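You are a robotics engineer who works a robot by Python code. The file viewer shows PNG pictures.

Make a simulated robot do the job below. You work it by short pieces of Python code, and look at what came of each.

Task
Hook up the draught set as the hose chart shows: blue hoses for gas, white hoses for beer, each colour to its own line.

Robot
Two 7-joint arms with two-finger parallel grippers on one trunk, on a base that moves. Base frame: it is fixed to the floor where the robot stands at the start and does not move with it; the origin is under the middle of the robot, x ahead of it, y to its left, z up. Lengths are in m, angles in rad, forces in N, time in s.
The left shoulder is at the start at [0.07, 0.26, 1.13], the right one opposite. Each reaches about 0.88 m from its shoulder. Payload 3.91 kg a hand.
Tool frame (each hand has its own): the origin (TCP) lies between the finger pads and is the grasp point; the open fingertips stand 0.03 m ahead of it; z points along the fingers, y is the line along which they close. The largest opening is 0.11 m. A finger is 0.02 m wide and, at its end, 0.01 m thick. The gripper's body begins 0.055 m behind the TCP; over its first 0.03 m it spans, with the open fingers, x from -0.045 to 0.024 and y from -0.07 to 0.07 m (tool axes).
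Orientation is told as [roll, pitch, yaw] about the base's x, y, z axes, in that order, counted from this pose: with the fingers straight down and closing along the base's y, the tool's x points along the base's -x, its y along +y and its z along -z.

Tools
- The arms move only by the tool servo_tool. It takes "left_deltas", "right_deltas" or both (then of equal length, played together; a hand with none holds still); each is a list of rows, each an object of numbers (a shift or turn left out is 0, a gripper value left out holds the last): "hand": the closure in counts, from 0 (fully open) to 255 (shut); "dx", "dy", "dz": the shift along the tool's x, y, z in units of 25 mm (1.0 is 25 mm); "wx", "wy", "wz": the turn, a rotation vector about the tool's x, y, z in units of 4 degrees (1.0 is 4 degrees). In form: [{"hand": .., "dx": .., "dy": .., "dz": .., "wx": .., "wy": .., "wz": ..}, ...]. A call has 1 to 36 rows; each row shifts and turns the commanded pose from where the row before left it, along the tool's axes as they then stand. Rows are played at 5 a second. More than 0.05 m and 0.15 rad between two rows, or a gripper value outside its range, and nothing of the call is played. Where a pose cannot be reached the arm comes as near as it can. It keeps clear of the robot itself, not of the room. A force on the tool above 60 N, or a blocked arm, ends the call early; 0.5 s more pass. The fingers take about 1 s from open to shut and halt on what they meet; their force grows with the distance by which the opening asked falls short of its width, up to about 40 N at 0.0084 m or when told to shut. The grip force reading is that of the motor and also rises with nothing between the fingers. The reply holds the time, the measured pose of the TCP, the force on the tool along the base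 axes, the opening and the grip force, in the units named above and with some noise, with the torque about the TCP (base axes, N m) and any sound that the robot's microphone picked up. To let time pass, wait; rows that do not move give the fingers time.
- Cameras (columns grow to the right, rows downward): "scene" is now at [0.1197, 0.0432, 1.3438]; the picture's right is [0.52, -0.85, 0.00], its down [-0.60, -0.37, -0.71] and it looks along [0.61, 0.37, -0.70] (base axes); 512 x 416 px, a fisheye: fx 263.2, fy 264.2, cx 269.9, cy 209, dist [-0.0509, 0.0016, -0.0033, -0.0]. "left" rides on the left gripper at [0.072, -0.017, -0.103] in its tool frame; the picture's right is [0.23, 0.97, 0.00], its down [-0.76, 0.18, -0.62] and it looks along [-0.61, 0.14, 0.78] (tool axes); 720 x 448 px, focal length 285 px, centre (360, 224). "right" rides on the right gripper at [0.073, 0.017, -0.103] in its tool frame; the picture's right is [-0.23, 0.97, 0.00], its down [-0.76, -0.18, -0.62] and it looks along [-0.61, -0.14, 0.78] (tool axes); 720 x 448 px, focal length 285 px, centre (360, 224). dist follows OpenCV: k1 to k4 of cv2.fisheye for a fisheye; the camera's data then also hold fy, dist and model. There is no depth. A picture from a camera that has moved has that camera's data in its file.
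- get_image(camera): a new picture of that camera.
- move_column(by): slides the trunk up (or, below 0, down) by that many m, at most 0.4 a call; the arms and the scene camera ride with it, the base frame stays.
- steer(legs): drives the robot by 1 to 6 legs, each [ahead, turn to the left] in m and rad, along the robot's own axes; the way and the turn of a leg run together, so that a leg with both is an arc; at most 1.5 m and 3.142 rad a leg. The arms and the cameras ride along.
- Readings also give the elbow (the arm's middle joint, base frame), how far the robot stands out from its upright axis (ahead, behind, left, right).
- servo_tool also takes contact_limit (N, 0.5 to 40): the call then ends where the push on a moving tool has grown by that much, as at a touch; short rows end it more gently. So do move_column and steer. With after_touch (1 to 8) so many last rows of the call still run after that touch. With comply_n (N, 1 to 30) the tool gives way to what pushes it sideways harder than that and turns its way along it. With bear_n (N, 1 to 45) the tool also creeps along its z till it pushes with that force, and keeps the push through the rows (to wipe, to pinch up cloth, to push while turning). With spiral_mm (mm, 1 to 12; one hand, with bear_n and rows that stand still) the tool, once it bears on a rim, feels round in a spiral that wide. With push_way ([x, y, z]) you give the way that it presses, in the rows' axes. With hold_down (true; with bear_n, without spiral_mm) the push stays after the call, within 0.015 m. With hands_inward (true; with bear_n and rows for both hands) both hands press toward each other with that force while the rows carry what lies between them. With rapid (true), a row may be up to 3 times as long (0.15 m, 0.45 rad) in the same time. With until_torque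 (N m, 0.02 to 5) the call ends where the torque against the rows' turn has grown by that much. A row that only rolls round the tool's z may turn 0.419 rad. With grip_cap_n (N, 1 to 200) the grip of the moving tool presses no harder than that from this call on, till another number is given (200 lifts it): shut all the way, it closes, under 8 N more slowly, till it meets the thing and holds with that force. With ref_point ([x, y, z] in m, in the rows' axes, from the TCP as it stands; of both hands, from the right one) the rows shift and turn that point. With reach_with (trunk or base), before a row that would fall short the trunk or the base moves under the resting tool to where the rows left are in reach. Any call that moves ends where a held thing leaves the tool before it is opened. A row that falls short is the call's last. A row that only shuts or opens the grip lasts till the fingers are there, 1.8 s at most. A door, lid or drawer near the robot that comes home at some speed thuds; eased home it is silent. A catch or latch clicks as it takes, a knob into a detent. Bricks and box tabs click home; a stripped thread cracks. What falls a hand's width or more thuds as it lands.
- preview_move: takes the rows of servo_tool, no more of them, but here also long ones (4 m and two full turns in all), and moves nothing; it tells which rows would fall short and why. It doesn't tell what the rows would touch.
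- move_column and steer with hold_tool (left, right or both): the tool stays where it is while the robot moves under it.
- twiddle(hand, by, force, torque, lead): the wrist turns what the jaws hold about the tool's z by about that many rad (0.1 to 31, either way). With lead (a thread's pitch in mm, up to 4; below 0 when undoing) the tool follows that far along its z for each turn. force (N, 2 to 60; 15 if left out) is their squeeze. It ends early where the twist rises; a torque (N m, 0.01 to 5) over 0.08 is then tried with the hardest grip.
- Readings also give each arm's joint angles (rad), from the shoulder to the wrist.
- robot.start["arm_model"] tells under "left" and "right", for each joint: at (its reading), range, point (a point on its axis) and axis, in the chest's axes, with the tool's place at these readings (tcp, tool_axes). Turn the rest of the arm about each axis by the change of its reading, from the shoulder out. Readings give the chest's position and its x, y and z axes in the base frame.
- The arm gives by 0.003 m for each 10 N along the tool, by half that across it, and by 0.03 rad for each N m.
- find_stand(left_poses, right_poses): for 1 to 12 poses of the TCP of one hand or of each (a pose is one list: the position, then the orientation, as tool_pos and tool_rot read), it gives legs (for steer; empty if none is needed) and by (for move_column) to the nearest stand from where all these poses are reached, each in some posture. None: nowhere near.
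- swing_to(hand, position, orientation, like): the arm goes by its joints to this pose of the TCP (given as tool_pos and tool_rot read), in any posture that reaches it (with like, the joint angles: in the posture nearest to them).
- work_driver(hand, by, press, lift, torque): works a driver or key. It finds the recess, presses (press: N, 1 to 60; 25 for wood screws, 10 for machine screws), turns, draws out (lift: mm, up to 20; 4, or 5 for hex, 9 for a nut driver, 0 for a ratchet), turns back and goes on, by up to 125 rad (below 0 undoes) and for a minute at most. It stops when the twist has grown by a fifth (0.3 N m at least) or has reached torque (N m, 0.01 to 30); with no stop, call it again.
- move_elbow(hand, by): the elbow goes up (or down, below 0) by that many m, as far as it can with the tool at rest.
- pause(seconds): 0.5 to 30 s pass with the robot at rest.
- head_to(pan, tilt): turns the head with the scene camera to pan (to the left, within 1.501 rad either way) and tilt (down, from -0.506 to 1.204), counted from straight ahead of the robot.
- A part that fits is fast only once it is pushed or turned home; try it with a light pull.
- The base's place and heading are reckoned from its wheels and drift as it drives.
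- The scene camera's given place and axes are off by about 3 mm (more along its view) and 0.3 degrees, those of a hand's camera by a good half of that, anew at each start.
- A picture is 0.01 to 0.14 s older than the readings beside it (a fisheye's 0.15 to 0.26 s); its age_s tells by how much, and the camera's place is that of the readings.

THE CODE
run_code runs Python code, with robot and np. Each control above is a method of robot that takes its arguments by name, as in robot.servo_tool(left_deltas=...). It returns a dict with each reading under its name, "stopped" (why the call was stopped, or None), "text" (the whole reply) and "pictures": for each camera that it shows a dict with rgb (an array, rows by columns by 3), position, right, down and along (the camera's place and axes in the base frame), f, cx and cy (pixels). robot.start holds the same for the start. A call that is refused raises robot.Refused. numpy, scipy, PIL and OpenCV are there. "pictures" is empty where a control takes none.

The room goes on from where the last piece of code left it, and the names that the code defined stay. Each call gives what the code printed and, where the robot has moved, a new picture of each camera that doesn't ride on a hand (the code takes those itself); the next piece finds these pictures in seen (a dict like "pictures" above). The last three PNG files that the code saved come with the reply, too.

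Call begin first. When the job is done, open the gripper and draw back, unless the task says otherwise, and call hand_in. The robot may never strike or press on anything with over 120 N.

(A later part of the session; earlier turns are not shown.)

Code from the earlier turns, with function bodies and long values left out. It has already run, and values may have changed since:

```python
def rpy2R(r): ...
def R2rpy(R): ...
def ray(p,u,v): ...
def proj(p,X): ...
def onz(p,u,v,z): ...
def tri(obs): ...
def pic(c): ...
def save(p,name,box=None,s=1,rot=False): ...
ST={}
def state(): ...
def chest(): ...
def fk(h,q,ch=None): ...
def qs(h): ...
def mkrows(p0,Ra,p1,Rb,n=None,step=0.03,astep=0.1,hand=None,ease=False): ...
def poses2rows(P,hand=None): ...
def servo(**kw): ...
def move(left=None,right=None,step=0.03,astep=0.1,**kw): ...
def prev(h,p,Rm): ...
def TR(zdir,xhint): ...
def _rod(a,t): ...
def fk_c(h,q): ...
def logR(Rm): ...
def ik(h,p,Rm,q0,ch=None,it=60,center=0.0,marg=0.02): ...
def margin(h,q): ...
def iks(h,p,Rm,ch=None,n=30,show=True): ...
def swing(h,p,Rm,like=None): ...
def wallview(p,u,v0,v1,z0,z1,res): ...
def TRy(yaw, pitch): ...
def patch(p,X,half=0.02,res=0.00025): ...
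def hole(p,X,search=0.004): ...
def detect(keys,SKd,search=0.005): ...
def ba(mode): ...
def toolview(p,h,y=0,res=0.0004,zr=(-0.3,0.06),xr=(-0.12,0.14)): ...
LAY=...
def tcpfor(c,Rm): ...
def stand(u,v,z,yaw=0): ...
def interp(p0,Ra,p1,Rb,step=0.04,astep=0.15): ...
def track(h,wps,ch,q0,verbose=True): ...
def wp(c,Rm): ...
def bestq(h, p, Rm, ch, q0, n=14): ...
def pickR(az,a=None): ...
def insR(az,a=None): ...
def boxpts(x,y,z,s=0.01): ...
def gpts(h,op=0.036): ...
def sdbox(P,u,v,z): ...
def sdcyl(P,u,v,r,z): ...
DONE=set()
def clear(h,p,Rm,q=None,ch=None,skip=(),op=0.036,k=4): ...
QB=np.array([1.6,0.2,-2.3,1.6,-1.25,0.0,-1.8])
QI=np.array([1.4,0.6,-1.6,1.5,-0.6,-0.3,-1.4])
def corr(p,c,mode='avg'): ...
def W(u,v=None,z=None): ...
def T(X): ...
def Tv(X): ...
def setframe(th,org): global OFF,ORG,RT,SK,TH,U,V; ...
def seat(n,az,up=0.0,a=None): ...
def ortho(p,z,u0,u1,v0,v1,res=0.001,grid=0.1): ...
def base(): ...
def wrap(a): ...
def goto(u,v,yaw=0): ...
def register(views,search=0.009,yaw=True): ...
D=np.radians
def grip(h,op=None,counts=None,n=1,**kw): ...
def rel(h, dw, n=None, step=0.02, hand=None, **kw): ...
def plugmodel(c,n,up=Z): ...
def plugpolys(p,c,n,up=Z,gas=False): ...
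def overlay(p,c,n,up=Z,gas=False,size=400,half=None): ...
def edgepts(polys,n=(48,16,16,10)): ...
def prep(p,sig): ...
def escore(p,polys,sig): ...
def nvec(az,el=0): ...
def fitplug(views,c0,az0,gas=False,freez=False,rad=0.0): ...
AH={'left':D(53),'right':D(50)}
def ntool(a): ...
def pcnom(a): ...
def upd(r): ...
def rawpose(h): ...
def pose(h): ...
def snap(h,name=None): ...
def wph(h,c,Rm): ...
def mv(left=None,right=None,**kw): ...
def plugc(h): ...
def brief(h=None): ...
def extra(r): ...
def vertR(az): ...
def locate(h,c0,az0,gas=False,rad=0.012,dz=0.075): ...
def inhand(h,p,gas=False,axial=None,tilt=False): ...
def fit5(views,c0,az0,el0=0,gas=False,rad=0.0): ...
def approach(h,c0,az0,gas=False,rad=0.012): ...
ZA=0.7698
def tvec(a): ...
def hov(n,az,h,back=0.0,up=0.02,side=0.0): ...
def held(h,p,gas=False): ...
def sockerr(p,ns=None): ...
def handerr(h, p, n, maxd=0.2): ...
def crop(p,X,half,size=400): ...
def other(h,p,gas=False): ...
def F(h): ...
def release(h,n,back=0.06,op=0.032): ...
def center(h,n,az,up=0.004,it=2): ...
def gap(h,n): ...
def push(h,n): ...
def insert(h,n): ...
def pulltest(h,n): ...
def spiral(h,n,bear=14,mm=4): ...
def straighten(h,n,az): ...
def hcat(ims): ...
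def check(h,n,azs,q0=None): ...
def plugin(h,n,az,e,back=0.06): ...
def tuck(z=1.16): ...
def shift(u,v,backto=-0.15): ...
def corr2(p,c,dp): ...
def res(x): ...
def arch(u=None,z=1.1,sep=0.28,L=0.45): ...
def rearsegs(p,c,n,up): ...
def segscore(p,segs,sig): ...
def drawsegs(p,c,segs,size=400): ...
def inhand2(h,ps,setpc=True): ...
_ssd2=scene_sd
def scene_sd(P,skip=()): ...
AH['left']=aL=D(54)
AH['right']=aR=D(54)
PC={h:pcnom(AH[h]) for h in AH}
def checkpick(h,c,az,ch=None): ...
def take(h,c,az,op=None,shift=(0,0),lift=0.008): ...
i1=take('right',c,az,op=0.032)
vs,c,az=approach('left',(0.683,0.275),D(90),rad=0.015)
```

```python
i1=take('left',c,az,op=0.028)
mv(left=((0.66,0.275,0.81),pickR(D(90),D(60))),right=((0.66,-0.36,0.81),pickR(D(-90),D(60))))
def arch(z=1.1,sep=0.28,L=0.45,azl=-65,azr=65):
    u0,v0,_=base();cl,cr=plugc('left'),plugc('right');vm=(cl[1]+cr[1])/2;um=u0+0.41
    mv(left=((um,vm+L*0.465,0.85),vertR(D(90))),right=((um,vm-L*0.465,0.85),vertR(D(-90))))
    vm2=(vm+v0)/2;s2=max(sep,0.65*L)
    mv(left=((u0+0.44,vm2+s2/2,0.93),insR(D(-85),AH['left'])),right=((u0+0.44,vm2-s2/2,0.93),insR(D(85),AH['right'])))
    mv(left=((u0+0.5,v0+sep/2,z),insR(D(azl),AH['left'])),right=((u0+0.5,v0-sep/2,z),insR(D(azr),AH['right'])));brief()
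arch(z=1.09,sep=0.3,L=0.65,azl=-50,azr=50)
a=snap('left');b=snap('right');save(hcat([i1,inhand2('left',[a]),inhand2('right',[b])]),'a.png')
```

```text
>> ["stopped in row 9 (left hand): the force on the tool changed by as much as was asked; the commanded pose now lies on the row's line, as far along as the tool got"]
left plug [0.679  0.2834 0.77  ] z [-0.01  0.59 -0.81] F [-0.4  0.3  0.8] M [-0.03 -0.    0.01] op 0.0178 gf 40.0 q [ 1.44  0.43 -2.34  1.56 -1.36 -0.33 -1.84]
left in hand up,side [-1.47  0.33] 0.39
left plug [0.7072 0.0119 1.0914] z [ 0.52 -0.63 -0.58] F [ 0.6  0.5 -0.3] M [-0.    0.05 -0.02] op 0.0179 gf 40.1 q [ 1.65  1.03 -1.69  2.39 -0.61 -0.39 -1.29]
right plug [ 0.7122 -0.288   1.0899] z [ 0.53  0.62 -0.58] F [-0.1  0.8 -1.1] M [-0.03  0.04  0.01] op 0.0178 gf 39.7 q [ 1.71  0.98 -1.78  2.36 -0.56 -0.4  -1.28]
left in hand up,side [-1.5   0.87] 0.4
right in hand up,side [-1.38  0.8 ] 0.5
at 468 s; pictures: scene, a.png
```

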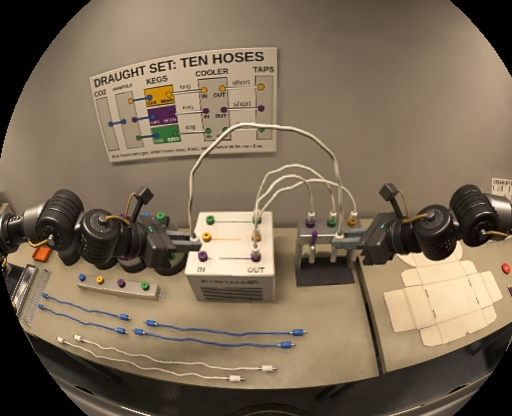

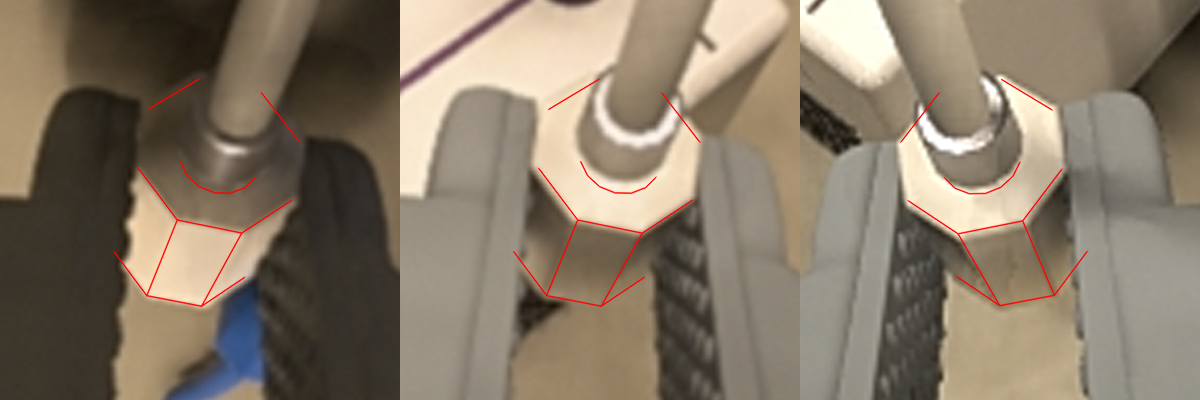

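```python
shift(0.21,0.2)
views=[]
mv(left=((0.74,0.36,1.08),insR(D(-45),aL)),right=((0.74,0.07,1.06),insR(D(35),aR)));views+=[snap('left'),snap('right')]
mv(left=((0.81,0.32,1.07),insR(D(-30),aL)),right=((0.80,0.07,1.04),insR(D(15),aR)));views+=[snap('left'),snap('right')]
register(views,search=0.0105)
print([sockerr(p) for p in views[2:]]);save(np.vstack([views[2]['rgb'],views[3]['rgb']]),'a.png')
check('left','bG',(-30,-45,-60));check('right','iG',(0,15,30))
```

```text
base [0.209 0.2   0.005]
reg n 33 shift mm [ 1.8 -4.8  0.1] yaw -0.0061 rms 0.6
reg n 34 shift mm [ 0.  -0.  -0.1] yaw -0.0 rms 0.63
[{'bY': array([0.3, 0.7]), 'gP': array([0.3, 0.5]), 'bP': array([0.3, 0.3]), 'gG': array([1. , 0.7]), 'bG': array([ 0.5, -0.3]), 'iG': array([ 0.5, -0.3]), 'iY': array([ 0.5, -0.3]), 'iP': array([ 0.3, -0.3])}, {'bY': array([-1.2, -2.8]), 'gP': array([-1.2, -1.7]), 'bP': array([-1.2, -1.5]), 'gG': array([-1.2, -1.2]), 'bG': array([-1.5, -1. ]), 'mB': array([-0.5, -1.5]), 'mY': array([-0.5, -1. ]), 'mP': array([-0.8, -0.5]), 'mG': array([-0.8, -0.2]), 'iG': array([-1.5, -0. ]), 'iY': array([-1.,  0.])}]
bG -30 0.69 [ 1.33  0.29 -1.48  1.49 -0.62 -0.66 -1.36] [(0.022, 'fing', 'gG'), (0.023, 'fing', 'kegG'), (0.052, 'body', 'gG')]
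bG -45 0.75 [ 1.37  0.34 -1.54  1.43 -0.54 -0.33 -1.56] [(0.021, 'fing', 'gG'), (0.023, 'fing', 'kegG'), (0.044, 'body', 'gG')]
bG -60 0.74 [ 1.4   0.34 -1.58  1.28 -0.53  0.03 -1.76] [(0.022, 'fing', 'gG'), (0.023, 'fing', 'kegG'), (0.036, 'body', 'gG')]
iG 0 0.86 [ 1.09  0.46 -1.23  1.5  -0.61 -1.04 -1.35] [(0.021, 'fing', 'cooler'), (0.025, 'body', 'iY'), (0.036, 'fing', 'iY')]
iG 15 0.97 [ 1.25  0.57 -1.5   1.52 -0.48 -0.69 -1.38] [(0.021, 'fing', 'cooler'), (0.023, 'w5', 'oPhose'), (0.026, 'body', 'iY')]
iG 30 1.02 [ 1.26  0.62 -1.51  1.45 -0.44 -0.37 -1.6 ] [(0.004, 'w5', 'oPhose'), (0.007, 'w6', 'oPhose'), (0.017, 'fore', 'oPhose')]
at 483 s; pictures: scene, a.png
```

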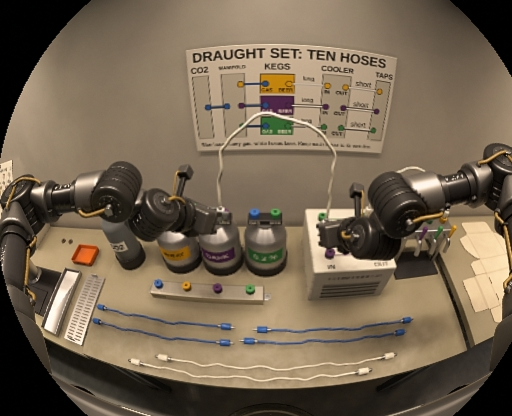

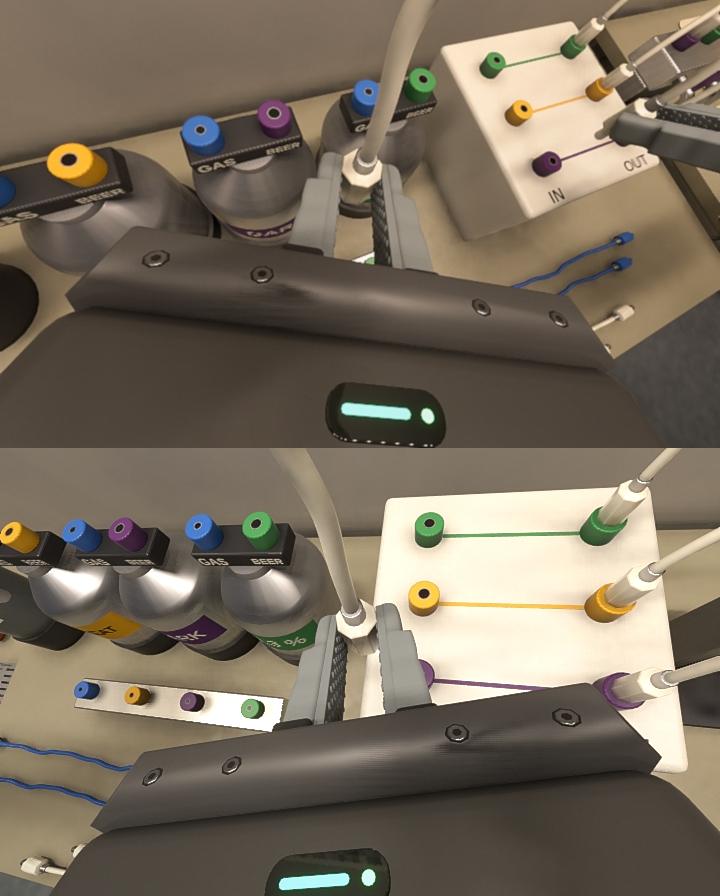

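```python
PC['left'][1]=0.0;PC['right'][1]=0.0003
mv(left=((0.89,0.27,1.06),insR(D(-45),aL)),right=((0.93,0.05,1.02),insR(D(8),aR)))
mv(right=hov('iG',D(8),'right',0,0.015),step=0.012);b=snap('right');print(sockerr(b))
ok=plugin('right','iG',D(8),(-0.001,0));brief()
b=snap('right');save(b,'a.png')
```

```text
{'gG': array([-0.3, -0.8]), 'bG': array([-0.5, -0.2]), 'mY': array([-0. , -0.5])}
 over [-0.4  0.8  0.1] [-0.4 -0.5 -1.1]
  >> ["stopped in row 13 (right hand): the force on the tool changed by as much as was asked; the commanded pose now lies on the row's line, as far along as the tool got"]
 first gap 6.1 [ 1.  -1.4  0.1] [0.9532 0.0434 0.9568]
  >> ['heard: snap']
 push gap 1.2 [ 1.7  0.5 13.2]
 seated vs map [-2.1 -0.2]
 pull [ 2.4 -1.6 -4. ] rise -0.3 gap 0.9 OK
  !!  right off by 0.0035 0.0
left plug [0.891  0.2705 1.0592] z [ 0.57 -0.57 -0.58] F [-0.7 -0.6 -0.8] M [-0.01  0.01  0.01] op 0.0179 gf 40.0 q [ 1.58  0.56 -1.65  1.69 -0.57 -0.26 -1.38]
right plug [0.9032 0.0367 0.9885] z [ 0.8   0.11 -0.59] F [ 0.1 -0.3 -0.2] M [-0.01 -0.01 -0.02] op 0.0315 gf 0.1 q [ 1.62  0.55 -1.92  1.79 -0.66 -0.84 -0.73]
at 499 s; pictures: scene, a.png
```

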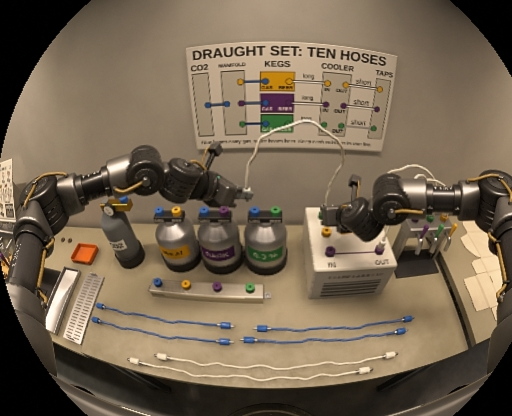

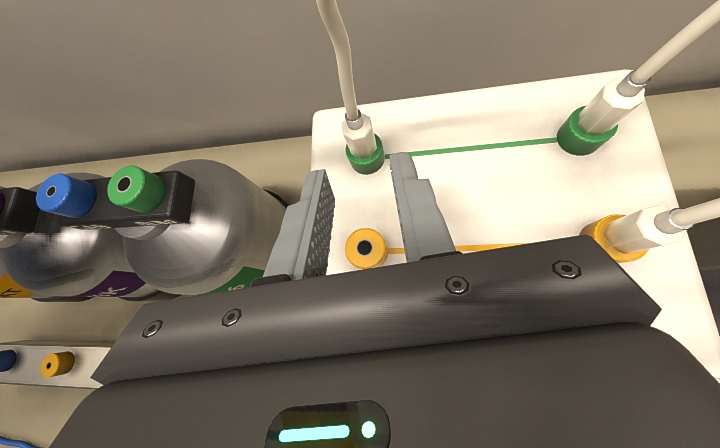

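```python
mv(right=((0.80,0.05,1.03),insR(D(8),aR)))
mv(left=hov('bG',D(-45),'left',0,0.015),step=0.015);a=snap('left');print(sockerr(a));b=snap('right');print(sockerr(b))
ok=plugin('left','bG',D(-45),(-0.001,0.0));brief()
a=snap('left');save(a,'a.png');print(sockerr(a))
```

```text
{'iY': array([-1.7,  0.7]), 'iP': array([-1.8,  0.5])}
{'bP': array([-0.5,  0.5]), 'gG': array([-0.8,  0.5]), 'bG': array([-0.3,  0.2]), 'mB': array([-0.5,  0.3]), 'mY': array([-0.2,  0.5]), 'mP': array([-0.5,  0.5]), 'mG': array([-0.5,  0.8]), 'iY': array([-0.5,  0.5]), 'iP': array([-0.8,  1. ])}
 over [ 0.7  0.4 -0.5] [ 0.4  0.4 -0.5]
  >> ["stopped in row 7 (left hand): the force on the tool changed by as much as was asked; the commanded pose now lies on the row's line, as far along as the tool got"]
 first gap 12.0 [-2.   1.4 -0.7] [0.9181 0.1949 1.0076]
NOT IN
  >> ['the left tool went since the first touch: [-0.002, 0.0022, -0.006]']
 spiral gap 2.6 moved [-0.7  0.5 -9.4] [-0.7  0.5  6.4] vs map [-0.4  1.2]
 straight [-1.   0.6  6.3] [-0.14 -0.09 -0.02] 3.2
  >> ['heard: snap']
 push gap 1.6 [-1.3  3.  18.2]
 seated vs map [0.9 1.7]
 pull [-2.4 -1.6 -3.6] rise -0.7 gap 1.0 OK
left plug [0.888  0.228  1.0334] z [ 0.57 -0.57 -0.6 ] F [-0.8 -0.3 -0.3] M [-0.   -0.01  0.04] op 0.0319 gf 0.0 q [ 1.51  0.47 -1.63  1.65 -0.58 -0.34 -1.38]
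right plug [0.7995 0.0492 1.027 ] z [ 0.8   0.11 -0.59] F [-1.   0.2  0.3] M [-0.   -0.01 -0.02] op 0.0315 gf 0.1 q [ 1.76  0.47 -1.94  2.2  -1.24 -0.96 -0.01]
{'iY': array([-0. , -0.3]), 'iP': array([-0.3, -0.3])}
at 534 s; pictures: scene, a.png
```

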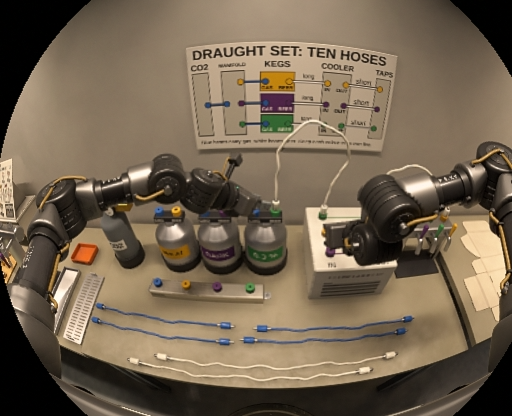

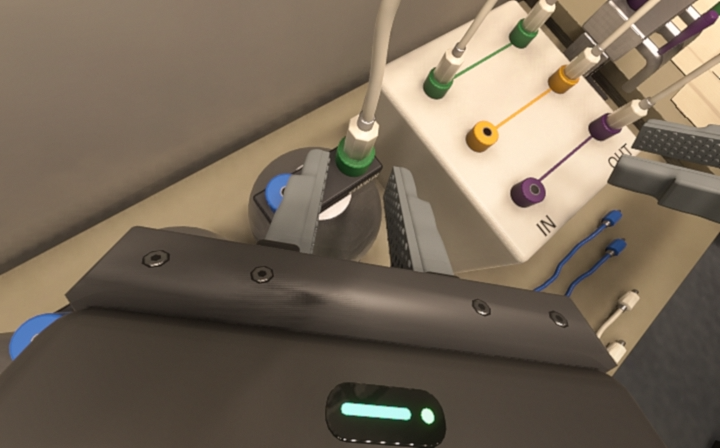

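```python
mv(left=((0.76,0.36,1.08),insR(D(-50),aL)),right=((0.72,0.0,1.03),insR(D(30),aR)))
for ub in(0.21,0.14,0.08):
    ch=stand(ub,0.2,1.25);print(ub)
    checkpick('left',(0.527,0.507),90,ch);checkpick('right',(0.53,-0.135),-90,ch);checkpick('left',(0.493,0.593),90,ch);checkpick('right',(0.497,-0.055),-90,ch)
print(ST['chest position'])
```

```text
0.21
left (0.527, 0.507) 0.05 [ 1.4   0.04 -2.51  2.05 -1.37 -0.29 -1.03] [(0.049, 'cam', 'table'), (0.059, 'body', 'table'), (0.135, 'w6', 'table')]
right (0.53, -0.135) 0.05 [ 1.4   0.13 -2.52  2.07 -1.38 -0.34 -1.08] [(0.048, 'cam', 'table'), (0.059, 'body', 'table'), (0.112, 'elb', 'oPhose')]
left (0.493, 0.593) 0.0 [ 1.33  0.3  -2.53  2.18 -1.47 -0.52 -1.04] [(0.049, 'cam', 'table'), (0.059, 'body', 'table'), (0.135, 'w6', 'table')]
right (0.497, -0.055) 0.08 [ 1.37 -0.12 -2.48  2.07 -1.38 -0.21 -0.86] [(0.048, 'cam', 'table'), (0.059, 'body', 'table'), (0.135, 'w6', 'table')]
0.14
left (0.527, 0.507) 0.1 [ 1.45  0.1  -2.46  1.84 -1.35 -0.22 -1.31] [(0.049, 'cam', 'table'), (0.059, 'body', 'table'), (0.135, 'w6', 'table')]
right (0.53, -0.135) 0.1 [ 1.45  0.18 -2.47  1.86 -1.35 -0.27 -1.36] [(0.048, 'cam', 'table'), (0.059, 'body', 'table'), (0.135, 'w6', 'table')]
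left (0.493, 0.593) 0.06 [ 1.43  0.33 -2.51  1.99 -1.36 -0.42 -1.34] [(0.049, 'cam', 'table'), (0.059, 'body', 'table'), (0.135, 'w6', 'table')]
right (0.497, -0.055) 0.1 [ 1.43 -0.05 -2.45  1.88 -1.36 -0.15 -1.15] [(0.048, 'cam', 'table'), (0.059, 'body', 'table'), (0.135, 'w6', 'table')]
0.08
left (0.527, 0.507) 0.12 [ 1.46  0.12 -2.42  1.63 -1.35 -0.17 -1.55] [(0.049, 'cam', 'table'), (0.059, 'body', 'table'), (0.135, 'w6', 'table')]
right (0.53, -0.135) 0.12 [ 1.46  0.19 -2.42  1.64 -1.35 -0.21 -1.6 ] [(0.048, 'cam', 'table'), (0.059, 'body', 'table'), (0.135, 'w6', 'table')]
left (0.493, 0.593) 0.12 [ 1.46  0.35 -2.44  1.79 -1.35 -0.35 -1.57] [(0.049, 'cam', 'table'), (0.059, 'body', 'table'), (0.135, 'w6', 'table')]
right (0.497, -0.055) 0.11 [ 1.45 -0.02 -2.43  1.68 -1.36 -0.11 -1.38] [(0.048, 'cam', 'table'), (0.059, 'body', 'table'), (0.135, 'w6', 'table')]
[0.1305, 0.2551, 1.2525]
at 537 s; pictures: scene
```

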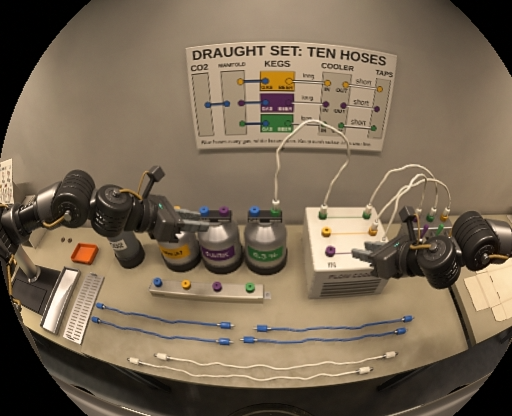

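```python
upd(robot.steer(legs=[[-0.1,0]]));print(np.round(base(),3))
PC={h:pcnom(AH[h]) for h in AH}
register([snap('left'),snap('right')],yaw=False)
check('left','bY',(-15,-30,-45),QI);check('right','iY',(0,10,20),QI);check('left','bP',(-15,-30),QI);check('right','iP',(0,10,20),QI)
mv(left=((0.58,0.48,0.95),insR(D(-75),D(35))),right=((0.58,-0.12,0.95),insR(D(75),D(35))))
vs,c,az=approach('right',(0.53,-0.135),D(-90),rad=0.015)
save(hcat([overlay(q,W(c),nvec(az),half=70) for q in vs]),'a.png')
```

```text
[0.108 0.201 0.012]
reg n 9 shift mm [ 0.2 -0.3  0.2] yaw -0.0 rms 0.4
reg n 9 shift mm [-0.1 -0.   0.1] yaw -0.0 rms 0.42
bY -15 0.97 [ 1.42  0.66 -1.58  1.23 -0.5  -0.29 -1.46] [(0.023, 'fing', 'kegY'), (0.026, 'fing', 'gY'), (0.055, 'body', 'co2')]
bY -30 0.96 [ 1.41  0.66 -1.56  1.08 -0.51  0.05 -1.69] [(0.022, 'fing', 'gY'), (0.023, 'fing', 'kegY'), (0.033, 'body', 'co2')]
bY -45 0.78 [ 1.48  0.58 -1.73  0.82 -0.46  0.49 -1.84] [(0.018, 'body', 'co'), (0.021, 'fing', 'gY'), (0.021, 'body', 'co2')]
iY 0 0.83 [ 1.24  0.43 -1.41  1.39 -0.63 -0.92 -1.2 ] [(0.021, 'fing', 'cooler'), (0.026, 'body', 'iP'), (0.037, 'fing', 'iP')]
iY 10 0.9 [ 1.27  0.5  -1.47  1.41 -0.53 -0.73 -1.34] [(0.021, 'fing', 'cooler'), (0.026, 'body', 'iP'), (0.036, 'fing', 'iP')]
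iY 20 0.95 [ 1.3   0.55 -1.53  1.4  -0.47 -0.52 -1.45] [(0.021, 'fing', 'cooler'), (0.026, 'body', 'iP'), (0.034, 'fing', 'iP')]
bP -15 0.8 [ 1.37  0.4  -1.46  1.21 -0.59 -0.53 -1.4 ] [(0.023, 'fing', 'kegP'), (0.026, 'fing', 'gP'), (0.056, 'fing', 'kegG')]
bP -30 0.84 [ 1.41  0.44 -1.54  1.14 -0.52 -0.2  -1.57] [(0.022, 'fing', 'gP'), (0.023, 'fing', 'kegP'), (0.051, 'body', 'gP')]
iP 0 0.66 [ 1.52  0.45 -1.87  1.7  -0.8  -0.96 -0.57] [(0.021, 'fing', 'cooler'), (0.055, 'fing', 'iY'), (0.055, 'body', 'cooler')]
iP 10 0.78 [ 1.01  0.58 -1.12  1.73 -0.68 -0.99 -1.42] [(0.021, 'fing', 'cooler'), (0.049, 'body', 'cooler'), (0.053, 'fing', 'iY')]
iP 20 0.8 [ 0.96  0.62 -1.05  1.71 -0.66 -0.8  -1.61] [(0.021, 'fing', 'cooler'), (0.045, 'body', 'cooler'), (0.051, 'fing', 'iY')]
  !!  left off by 0.0035 0.008
  !!  right off by 0.0031 0.004
plug [ 0.533  -0.1351  0.7698] -89.7 0.72
both [ 0.5326 -0.1352  0.7694] -90.0 0.61
right plug [ 0.5318 -0.1337  0.7989] z [ 0.   -0.59 -0.81] F [ 0.3  0.5 -0.2] M [-0.02  0.03 -0.01] op 0.0315 gf 0.0 q [ 1.52  0.21 -2.44  1.82 -1.36 -0.22 -1.45]
at 545 s; pictures: scene, a.png
```

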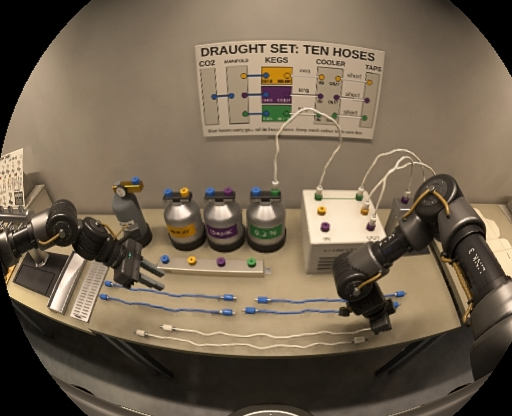

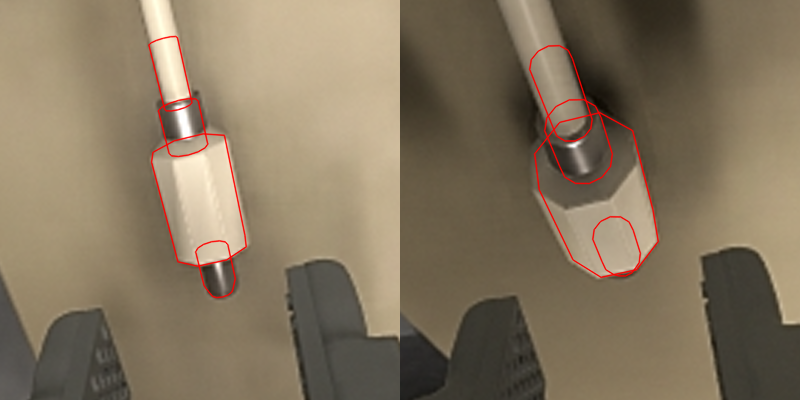

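```python
i1=take('right',c,az,op=0.032)
mv(right=((c[0],c[1]+0.002,0.785),pickR(az,D(65))))
vs,c,az=approach('left',(0.527,0.509),D(90),rad=0.015)
save(hcat([i1]+[overlay(q,W(c),nvec(az),half=70) for q in vs]),'a.png')
```

```text
>> ["stopped in row 9 (right hand): the force on the tool changed by as much as was asked; the commanded pose now lies on the row's line, as far along as the tool got"]
right plug [ 0.5317 -0.1354  0.7715] z [-0.   -0.59 -0.81] F [ 0.3 -0.8 -0.3] M [0.03 0.02 0.  ] op 0.018 gf 40.2 q [ 1.46  0.2  -2.46  1.74 -1.33 -0.24 -1.5 ]
right in hand up,side [-1.29  0.58] 0.45
  !!  left off by 0.003 0.004
plug [0.5274 0.5115 0.7698] 90.7 0.63
both [0.5271 0.5116 0.7687] 90.2 0.58
left plug [0.5263 0.5127 0.7954] z [-0.01  0.59 -0.81] F [-0.1  0.3  0.4] M [-0.    0.03  0.03] op 0.0319 gf 0.1 q [ 1.5   0.12 -2.43  1.78 -1.36 -0.17 -1.42]
at 557 s; pictures: scene, a.png
```

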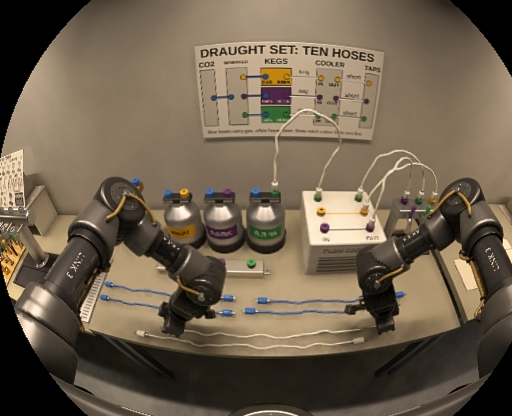

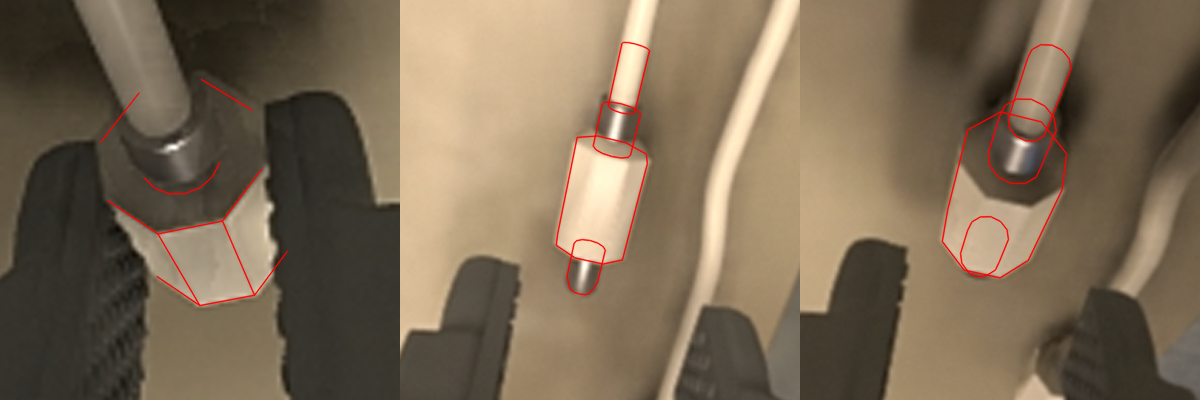

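```python
i1=take('left',c,az,op=0.027,shift=(0.001,0))
def arch(z=1.1,sep=0.28,L=0.45,azl=-65,azr=65,vc=None,uc=None):
    u0,v0,_=base();cl,cr=plugc('left'),plugc('right');vm=(cl[1]+cr[1])/2;um=u0+0.43
    vc=v0 if vc is None else vc;uc=u0+0.52 if uc is None else uc
    mv(left=((um,vm+L*0.465,0.85),vertR(D(90))),right=((um,vm-L*0.465,0.85),vertR(D(-90))))
    vm2=(vm+vc)/2;s2=max(sep,0.65*L)
    mv(left=((u0+0.46,vm2+s2/2,0.93),insR(D(-85),AH['left'])),right=((u0+0.46,vm2-s2/2,0.93),insR(D(85),AH['right'])))
    mv(left=((uc,vc+sep/2,z),insR(D(azl),AH['left'])),right=((uc,vc-sep/2,z),insR(D(azr),AH['right'])));brief()
arch(z=1.07,sep=0.42,L=0.65,azl=-45,azr=35,vc=0.26,uc=0.68)
views=[snap('left'),snap('right')]
mv(left=((0.82,0.48,1.06),insR(D(-25),aL)),right=((0.80,0.06,1.02),insR(D(12),aR)));views+=[snap('left'),snap('right')]
register(views)
save(hcat([inhand2('left',views[0::2]),inhand2('right',views[1::2])]),'a.png');print([sockerr(p) for p in views[2:]])
```

```text
>> ["stopped in row 9 (left hand): the force on the tool changed by as much as was asked; the commanded pose now lies on the row's line, as far along as the tool got"]
left plug [0.5292 0.5132 0.7696] z [-0.    0.59 -0.81] F [-0.2 -1.3  0.1] M [-0.   -0.01  0.03] op 0.0175 gf 40.2 q [ 1.44  0.1  -2.45  1.7  -1.33 -0.2  -1.46]
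left in hand up,side [-1.    0.48] 0.45
left plug [0.6782 0.4706 1.0712] z [ 0.57 -0.57 -0.59] F [ 0.6 -0.3 -0.2] M [0.   0.   0.01] op 0.0175 gf 40.2 q [ 1.67  1.18 -1.73  2.08 -0.56 -0.08 -1.52]
right plug [0.6801 0.0523 1.0713] z [ 0.66  0.46 -0.59] F [ 0.8 -0.2 -0.3] M [-0.01  0.03 -0.02] op 0.018 gf 40.1 q [ 1.72  0.86 -1.76  2.25 -0.68 -0.59 -1.02]
reg n 25 shift mm [ 0.5  0.  -0.5] yaw -0.0002 rms 0.25
reg n 25 shift mm [ 0.  -0.  -0.1] yaw -0.0001 rms 0.24
left in hand up,side [-1.39  0.62] 0.45
right in hand up,side [-1.57  0.05] 0.53
[{'gY': array([0., 0.]), 'bY': array([0., 0.]), 'bP': array([-0. ,  0.3]), 'gG': array([0. , 0.5]), 'mG': array([0.3, 0.5]), 'iY': array([-0.3,  1. ]), 'iP': array([-0.,  1.])}, {'gP': array([0.5, 0.5]), 'bP': array([0.3, 0.5]), 'gG': array([0.2, 0.3]), 'mB': array([0.2, 0.3]), 'mY': array([0.3, 0.5]), 'mP': array([-0. ,  0.3]), 'mG': array([-0. ,  0.3]), 'iY': array([ 0. , -0.3])}]
at 572 s; pictures: scene, a.png
```

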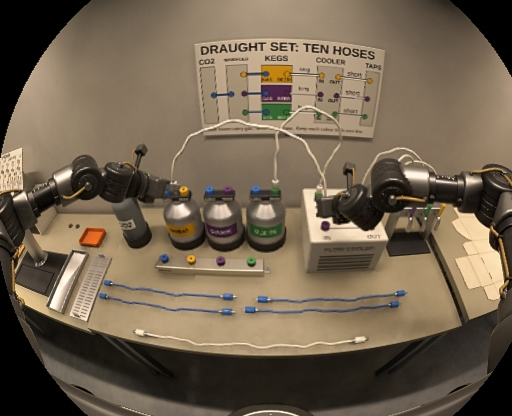

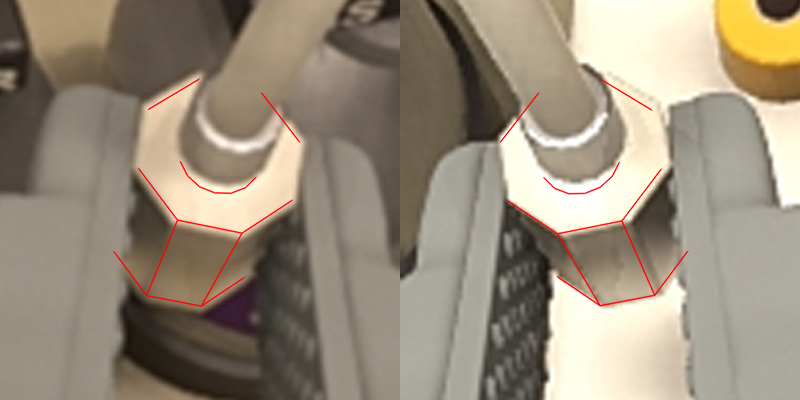

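```python
mv(left=((0.88,0.47,1.05),insR(D(-25),aL)),right=hov('iY',D(10),'right',0,0.035))
mv(right=hov('iY',D(10),'right',0,0.015),step=0.012);b=snap('right')
ok=plugin('right','iY',D(10),(-0.0007,0));brief()
b=snap('right');save(b,'a.png')
```

```text
over [ 0.2 -1.3 -0.4] [ 0.  -0.6  0.5]
  >> ["stopped in row 12 (right hand): the force on the tool changed by as much as was asked; the commanded pose now lies on the row's line, as far along as the tool got"]
 first gap 4.7 [ 0.4  2.5 -2.8] [0.8791 0.0436 0.9555]
 push gap 3.5 [-0.9  2.5 11.7]
NO SNAP
left plug [0.8801 0.469  1.0512] z [ 0.74 -0.34 -0.58] F [ 0.3 -0.1 -0.7] M [0.03 0.   0.02] op 0.0175 gf 40.4 q [ 1.61  0.74 -1.74  1.43 -0.51 -0.17 -1.39]
right plug [0.8788 0.0436 0.9543] z [ 0.8   0.15 -0.58] F [-0.9  2.5 11.7] M [ 0.07 -0.18  0.08] op 0.018 gf 39.5 q [ 1.51  0.47 -1.9   1.45 -0.43 -0.64 -1.03]
at 582 s; pictures: scene, a.png
```

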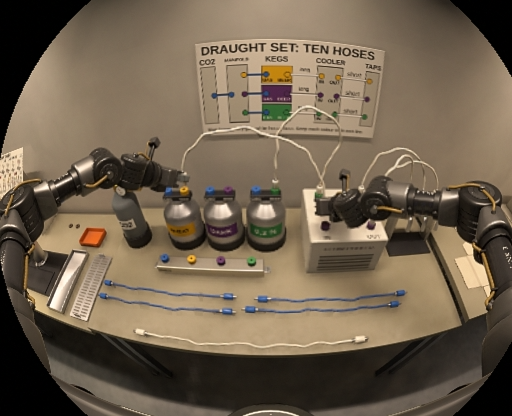

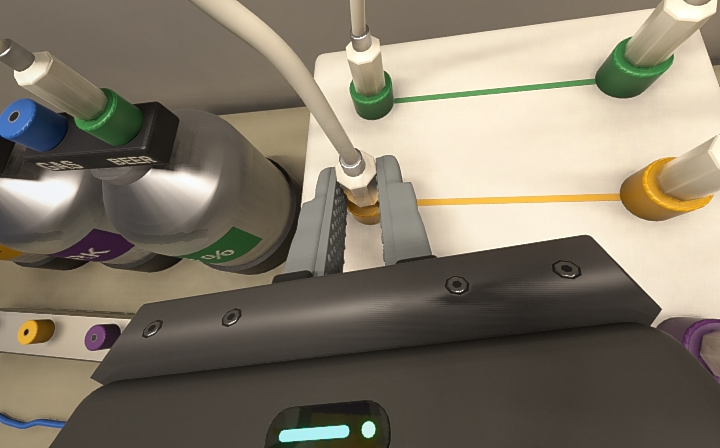

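```python
def push(h,n,first=True):
    for i in range(4):
        d=gap(h,n)+0.0075 if (i==0 and first) else 0.004
        r=rel(h,(0,0,-d),n=16 if (i==0 and first) else 6,contact_limit=max(3,min(22,26-F(h)[2])));print(' push gap',round(gap(h,n)*1000,1),F(h).round(1))
        if 'snap' in r['text'] or 'click' in r['text']: return True
        if F(h)[2]>24: break
    return False
ok=push('right','iY',first=False)
if ok and pulltest('right','iY'): release('right','iY')
brief('right');b=snap('right');save(b,'a.png')
```

```text
>> ['heard: snap']
 push gap -0.8 [-0.5  1.9 10.7]
 pull [-0.7  3.8 -3.1] rise 0.1 gap -0.7 OK
right plug [0.8292 0.0342 0.9867] z [ 0.8   0.15 -0.59] F [0.7 0.5 0.5] M [ 0.02 -0.02  0.  ] op 0.0318 gf 0.2 q [ 1.57  0.57 -1.85  1.7  -0.6  -0.75 -0.9 ]
at 590 s; pictures: scene, a.png
```

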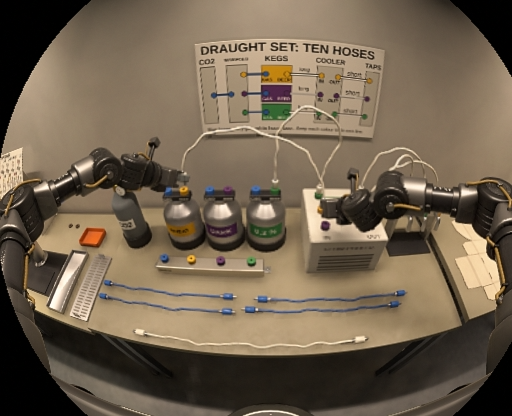

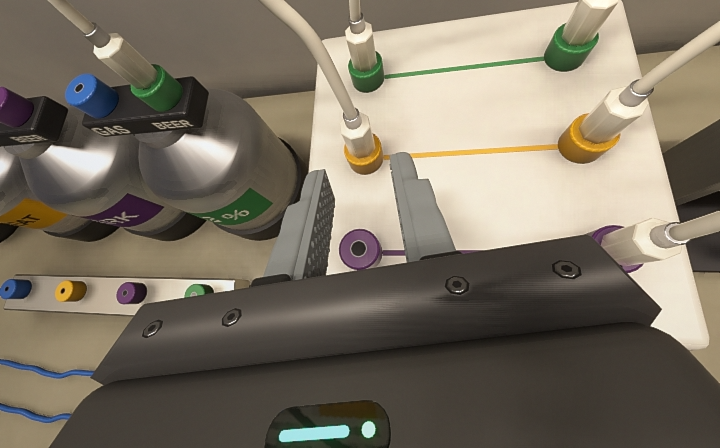

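```python
mv(right=((0.70,0.02,1.02),insR(D(20),aR)))
mv(left=hov('bY',D(-25),'left',0,0.015),step=0.012);a=snap('left');print(sockerr(a),F('left'))
ok=plugin('left','bY',D(-25),(-0.001,0.0005));brief()
a=snap('left');save(a,'a.png')
```

```text
{'gY': array([ 0.5, -0. ]), 'gP': array([0.2, 0.3]), 'bP': array([0.2, 0.3]), 'gG': array([0.3, 0. ])} [0.0592 0.191  0.4   ]
 over [-0.4  0.4  0.3] [-0.5  0.6 -1.6]
  >> ["stopped in row 8 (left hand): the force on the tool changed by as much as was asked; the commanded pose now lies on the row's line, as far along as the tool got"]
 first gap 14.1 [ 1.4 -0.   0.6] [0.9149 0.4941 1.0097]
NOT IN
  >> ['the left tool went since the first touch: [-0.0003, 0.001, -0.0092]', 'stopped in row 6 (left hand): it sank and bears again, or is held from two sides; the commanded pose is now the measured one']
 spiral gap 4.7 moved [-1.6  0.4 -9.5] [-3.5 -0.7  3.1] vs map [-2.   0.2]
 straight [-3.5  0.1  3.7] [ 0.02  0.   -0.05] 4.7
  >> ['heard: snap']
 push gap 0.9 [-3.6 -1.1 12.7]
 seated vs map [ 1.  -0.3]
 pull [-2.7 -0.6 -4.3] rise 0.6 gap 1.5 OK
left plug [0.8734 0.5151 1.0322] z [ 0.73 -0.34 -0.58] F [-1.   0.2  0.6] M [0.02 0.02 0.02] op 0.0317 gf 0.1 q [ 1.57  0.83 -1.73  1.42 -0.47 -0.1  -1.47]
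right plug [0.7012 0.0178 1.0206] z [ 0.76  0.28 -0.59] F [-0.3 -0.4  0.4] M [ 0.   -0.02  0.04] op 0.0318 gf 0.0 q [ 1.66  0.8  -1.86  2.21 -0.71 -0.84 -0.84]
at 609 s; pictures: scene, a.png
```

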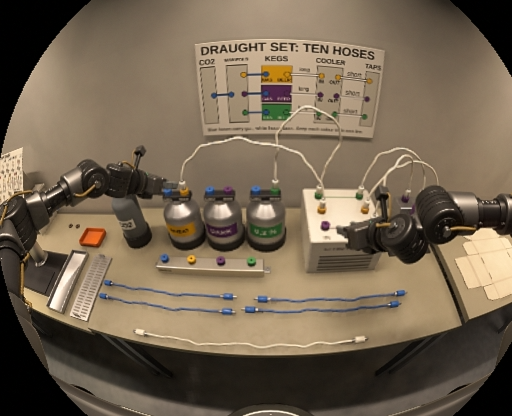

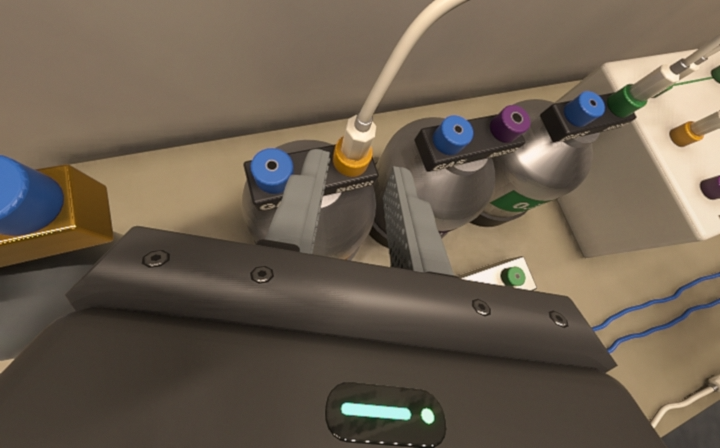

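```python
mv(left=((0.72,0.56,1.06),insR(D(-40),aL)),right=((0.62,-0.04,0.98),insR(D(60),D(45))))
mv(left=((0.56,0.58,0.95),insR(D(-80),D(30))),right=((0.54,-0.06,0.90),insR(D(85),D(20))))
vs,c,az=approach('right',(0.497,-0.053),D(-90),rad=0.015)
ims=[overlay(q,W(c),nvec(az),half=70,size=300) for q in vs]
i1=take('right',c,az,op=0.032)
mv(right=((c[0],c[1]+0.002,0.785),pickR(az,D(65))))
vs,c,az=approach('left',(0.493,0.596),D(90),rad=0.015)
save(hcat(ims+[overlay(q,W(c),nvec(az),half=70,size=300) for q in vs]),'a.png')
```

```text
!!  left off by 0.0034 0.003
plug [ 0.4976 -0.05    0.7698] -89.5 0.71
both [ 0.4976 -0.0498  0.7703] -89.4 0.64
right plug [ 0.4967 -0.0504  0.7972] z [ 0.   -0.59 -0.81] F [ 0.1 -0.3 -0.2] M [ 0.02 -0.01 -0.01] op 0.0318 gf 0.0 q [ 1.53 -0.03 -2.44  1.88 -1.35 -0.09 -1.21]
  >> ["stopped in row 8 (right hand): the force on the tool changed by as much as was asked; the commanded pose now lies on the row's line, as far along as the tool got"]
right plug [ 0.4976 -0.0501  0.771 ] z [ 0.01 -0.59 -0.81] F [ 1.2 -0.1  0.6] M [-0.02 -0.02 -0.01] op 0.0179 gf 39.9 q [ 1.47 -0.04 -2.46  1.8  -1.34 -0.11 -1.24]
right in hand up,side [-0.28  0.84] 0.41
  !!  left off by 0.0031 0.004
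plug [0.4924 0.5983 0.7698] 90.6 0.59
both [0.4922 0.598  0.7693] 90.7 0.58
left plug [0.4926 0.5983 0.798 ] z [-0.01  0.59 -0.81] F [-0.4  1.   0.9] M [-0.01 -0.01  0.01] op 0.0317 gf 0.1 q [ 1.5   0.35 -2.47  1.93 -1.37 -0.35 -1.45]
at 629 s; pictures: scene, a.png
```

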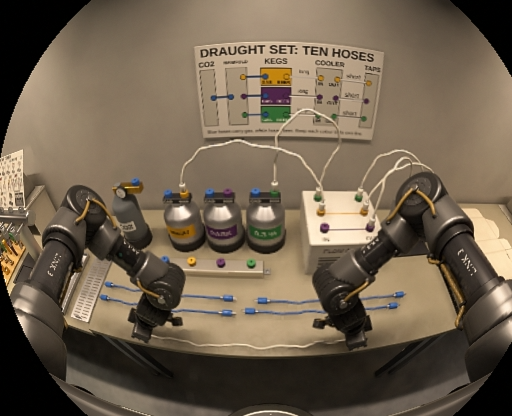

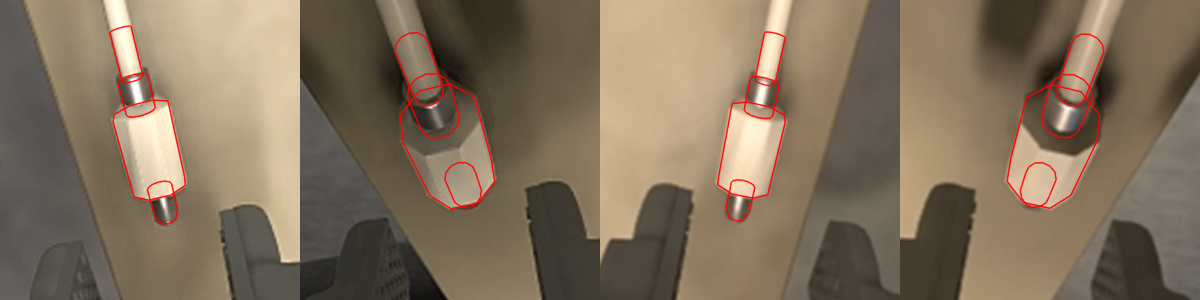

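```python
i1=take('left',c,az,op=0.032)
arch(z=1.06,sep=0.34,L=0.65,azl=-45,azr=35,vc=0.22,uc=0.66)
views=[snap('left'),snap('right')]
mv(left=((0.80,0.35,1.05),insR(D(-18),aL)),right=((0.74,0.07,1.02),insR(D(15),aR)));views+=[snap('left'),snap('right')]
register(views)
i2=hcat([inhand2('left',views[0::2]),inhand2('right',views[1::2])])
mv(left=((0.85,0.34,1.04),insR(D(-18),aL)),right=hov('iP',D(15),'right',0,0.035))
mv(right=hov('iP',D(15),'right',0,0.015),step=0.012);b=snap('right')
ok=plugin('right','iP',D(15),(-0.0007,0));brief()
b=snap('right');save(b,'b.png');save(i2,'a.png')
```

```text
>> ["stopped in row 9 (left hand): the force on the tool changed by as much as was asked; the commanded pose now lies on the row's line, as far along as the tool got"]
left plug [0.4919 0.5983 0.771 ] z [-0.01  0.59 -0.81] F [ 0.3  0.  -0.4] M [0.01 0.01 0.02] op 0.0179 gf 40.0 q [ 1.43  0.33 -2.48  1.84 -1.34 -0.38 -1.48]
left in hand up,side [-1.63  0.55] 0.47
  !!  right off by 0.0032 0.005
left plug [0.6608 0.3904 1.0613] z [ 0.57 -0.57 -0.59] F [-0.3 -0.1 -0.4] M [0.02 0.04 0.  ] op 0.0177 gf 40.0 q [ 1.59  1.03 -1.67  2.2  -0.58 -0.33 -1.38]
right plug [0.6585 0.0475 1.0587] z [ 0.66  0.46 -0.59] F [-0.3  0.3 -0.9] M [0.03 0.01 0.  ] op 0.0179 gf 39.6 q [ 1.68  0.88 -1.77  2.31 -0.67 -0.66 -1.03]
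reg n 19 shift mm [-0.3 -0.1 -0.1] yaw -0.0001 rms 0.25
reg n 19 shift mm [-0.1 -0.   0. ] yaw -0.0001 rms 0.25
left in hand up,side [-1.78  0.93] 0.48
right in hand up,side [-0.75  0.27] 0.51
 over [0.4 1.  0.1] [ 0.6 -0.3  0.4]
  >> ["stopped in row 14 (right hand): the force on the tool changed by as much as was asked; the commanded pose now lies on the row's line, as far along as the tool got"]
 first gap 5.7 [ 0.8  0.7 -0.5] [0.8038 0.0437 0.9562]
  >> ['heard: snap']
 push gap 0.7 [ 1.5  0.5 15. ]
 seated vs map [-0.5 -0.2]
 pull [ 2.5  3.1 -6. ] rise -0.1 gap 0.6 OK
left plug [0.8507 0.3398 1.0415] z [ 0.77 -0.25 -0.58] F [-0.1  0.1  0.1] M [0.01 0.03 0.01] op 0.0177 gf 40.5 q [ 1.59  0.52 -1.7   1.61 -0.66 -0.58 -1.06]
right plug [0.7567 0.031  0.9867] z [ 0.78  0.21 -0.59] F [ 0.6 -0.5  0.1] M [ 0.01  0.04 -0.01] op 0.0317 gf 0.0 q [ 1.57  0.69 -1.86  1.98 -0.6  -0.86 -0.91]
at 660 s; pictures: scene, b.png, a.png
```

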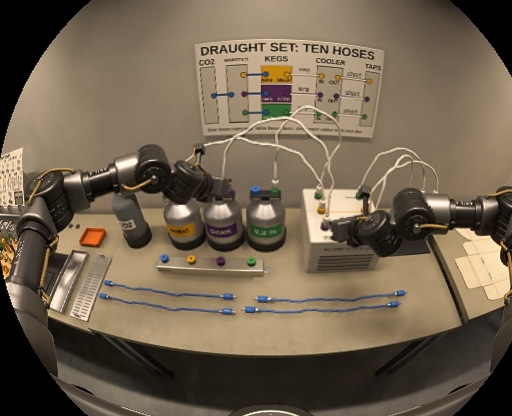

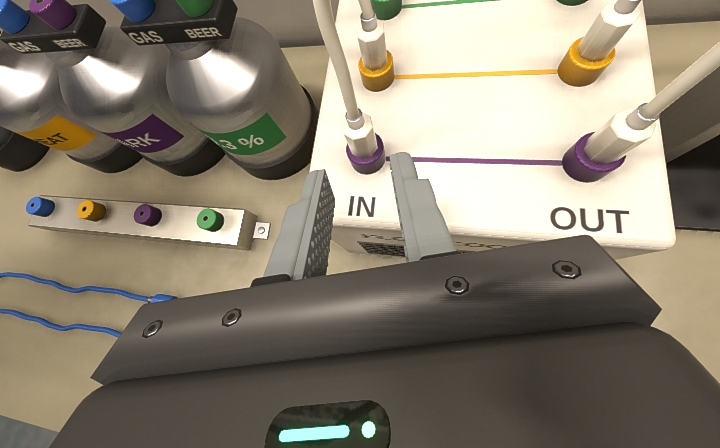

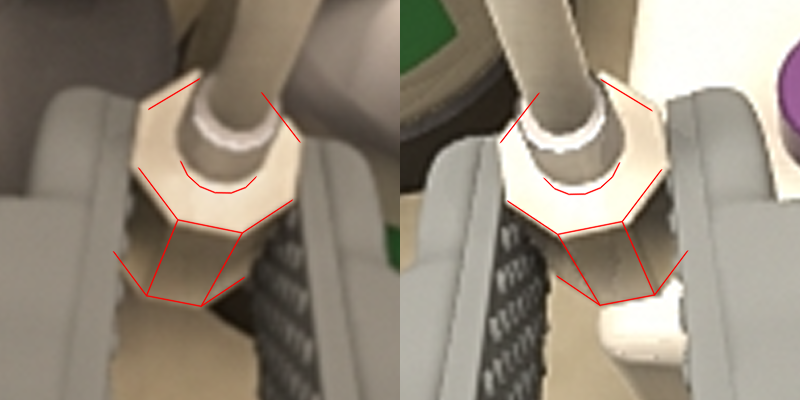

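```python
mv(right=((0.66,0.0,1.0),insR(D(25),aR)))
mv(left=hov('bP',D(-18),'left',0,0.015),step=0.012);a=snap('left');print(sockerr(a),F('left'))
save(pic('scene'),'b.png',box=(140,90,400,270),s=4)
ok=plugin('left','bP',D(-18),(-0.002,0.0005));brief()
a=snap('left');save(a,'a.png')
```

```text
{'gP': array([0.2, 0.7]), 'gG': array([ 0.2, -0. ])} [-0.2866  0.0887 -0.8   ]
 over [-0.5  1.  -1.3] [ 0.2 -0.3  0.3]
  >> ["stopped in row 9 (left hand): the force on the tool changed by as much as was asked; the commanded pose now lies on the row's line, as far along as the tool got"]
 first gap 13.8 [0.4 0.3 0.7] [0.9138 0.3429 1.0092]
NOT IN
  >> ['the left tool went since the first touch: [0.0009, 0.0015, -0.0098]', 'stopped in row 6 (left hand): it sank and bears again, or is held from two sides; the commanded pose is now the measured one']
 spiral gap 4.6 moved [ 0.9  1.9 -9.2] [-1.8  0.2  1.5] vs map [-2.   0.5]
 straight [-3.7  0.1  4. ] [-0.02  0.03 -0.05] 4.7
  >> ['heard: snap']
 push gap 0.5 [-1.2  1.1 13.1]
 seated vs map [-0.6  0.4]
 pull [-2.8 -1.7 -3.8] rise -1.0 gap -0.6 OK
left plug [0.8721 0.3613 1.0323] z [ 0.77 -0.25 -0.58] F [0.  1.  0.8] M [-0.01  0.03 -0.02] op 0.0317 gf 0.1 q [ 1.56  0.54 -1.69  1.51 -0.61 -0.52 -1.16]
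right plug [ 0.66   -0.0011  0.9998] z [ 0.73  0.34 -0.59] F [ 0.6  0.  -0.1] M [-0.05  0.04  0.03] op 0.0317 gf 0.0 q [ 1.57  0.96 -1.87  2.31 -0.5  -0.84 -1.13]
at 681 s; pictures: scene, b.png, a.png
```

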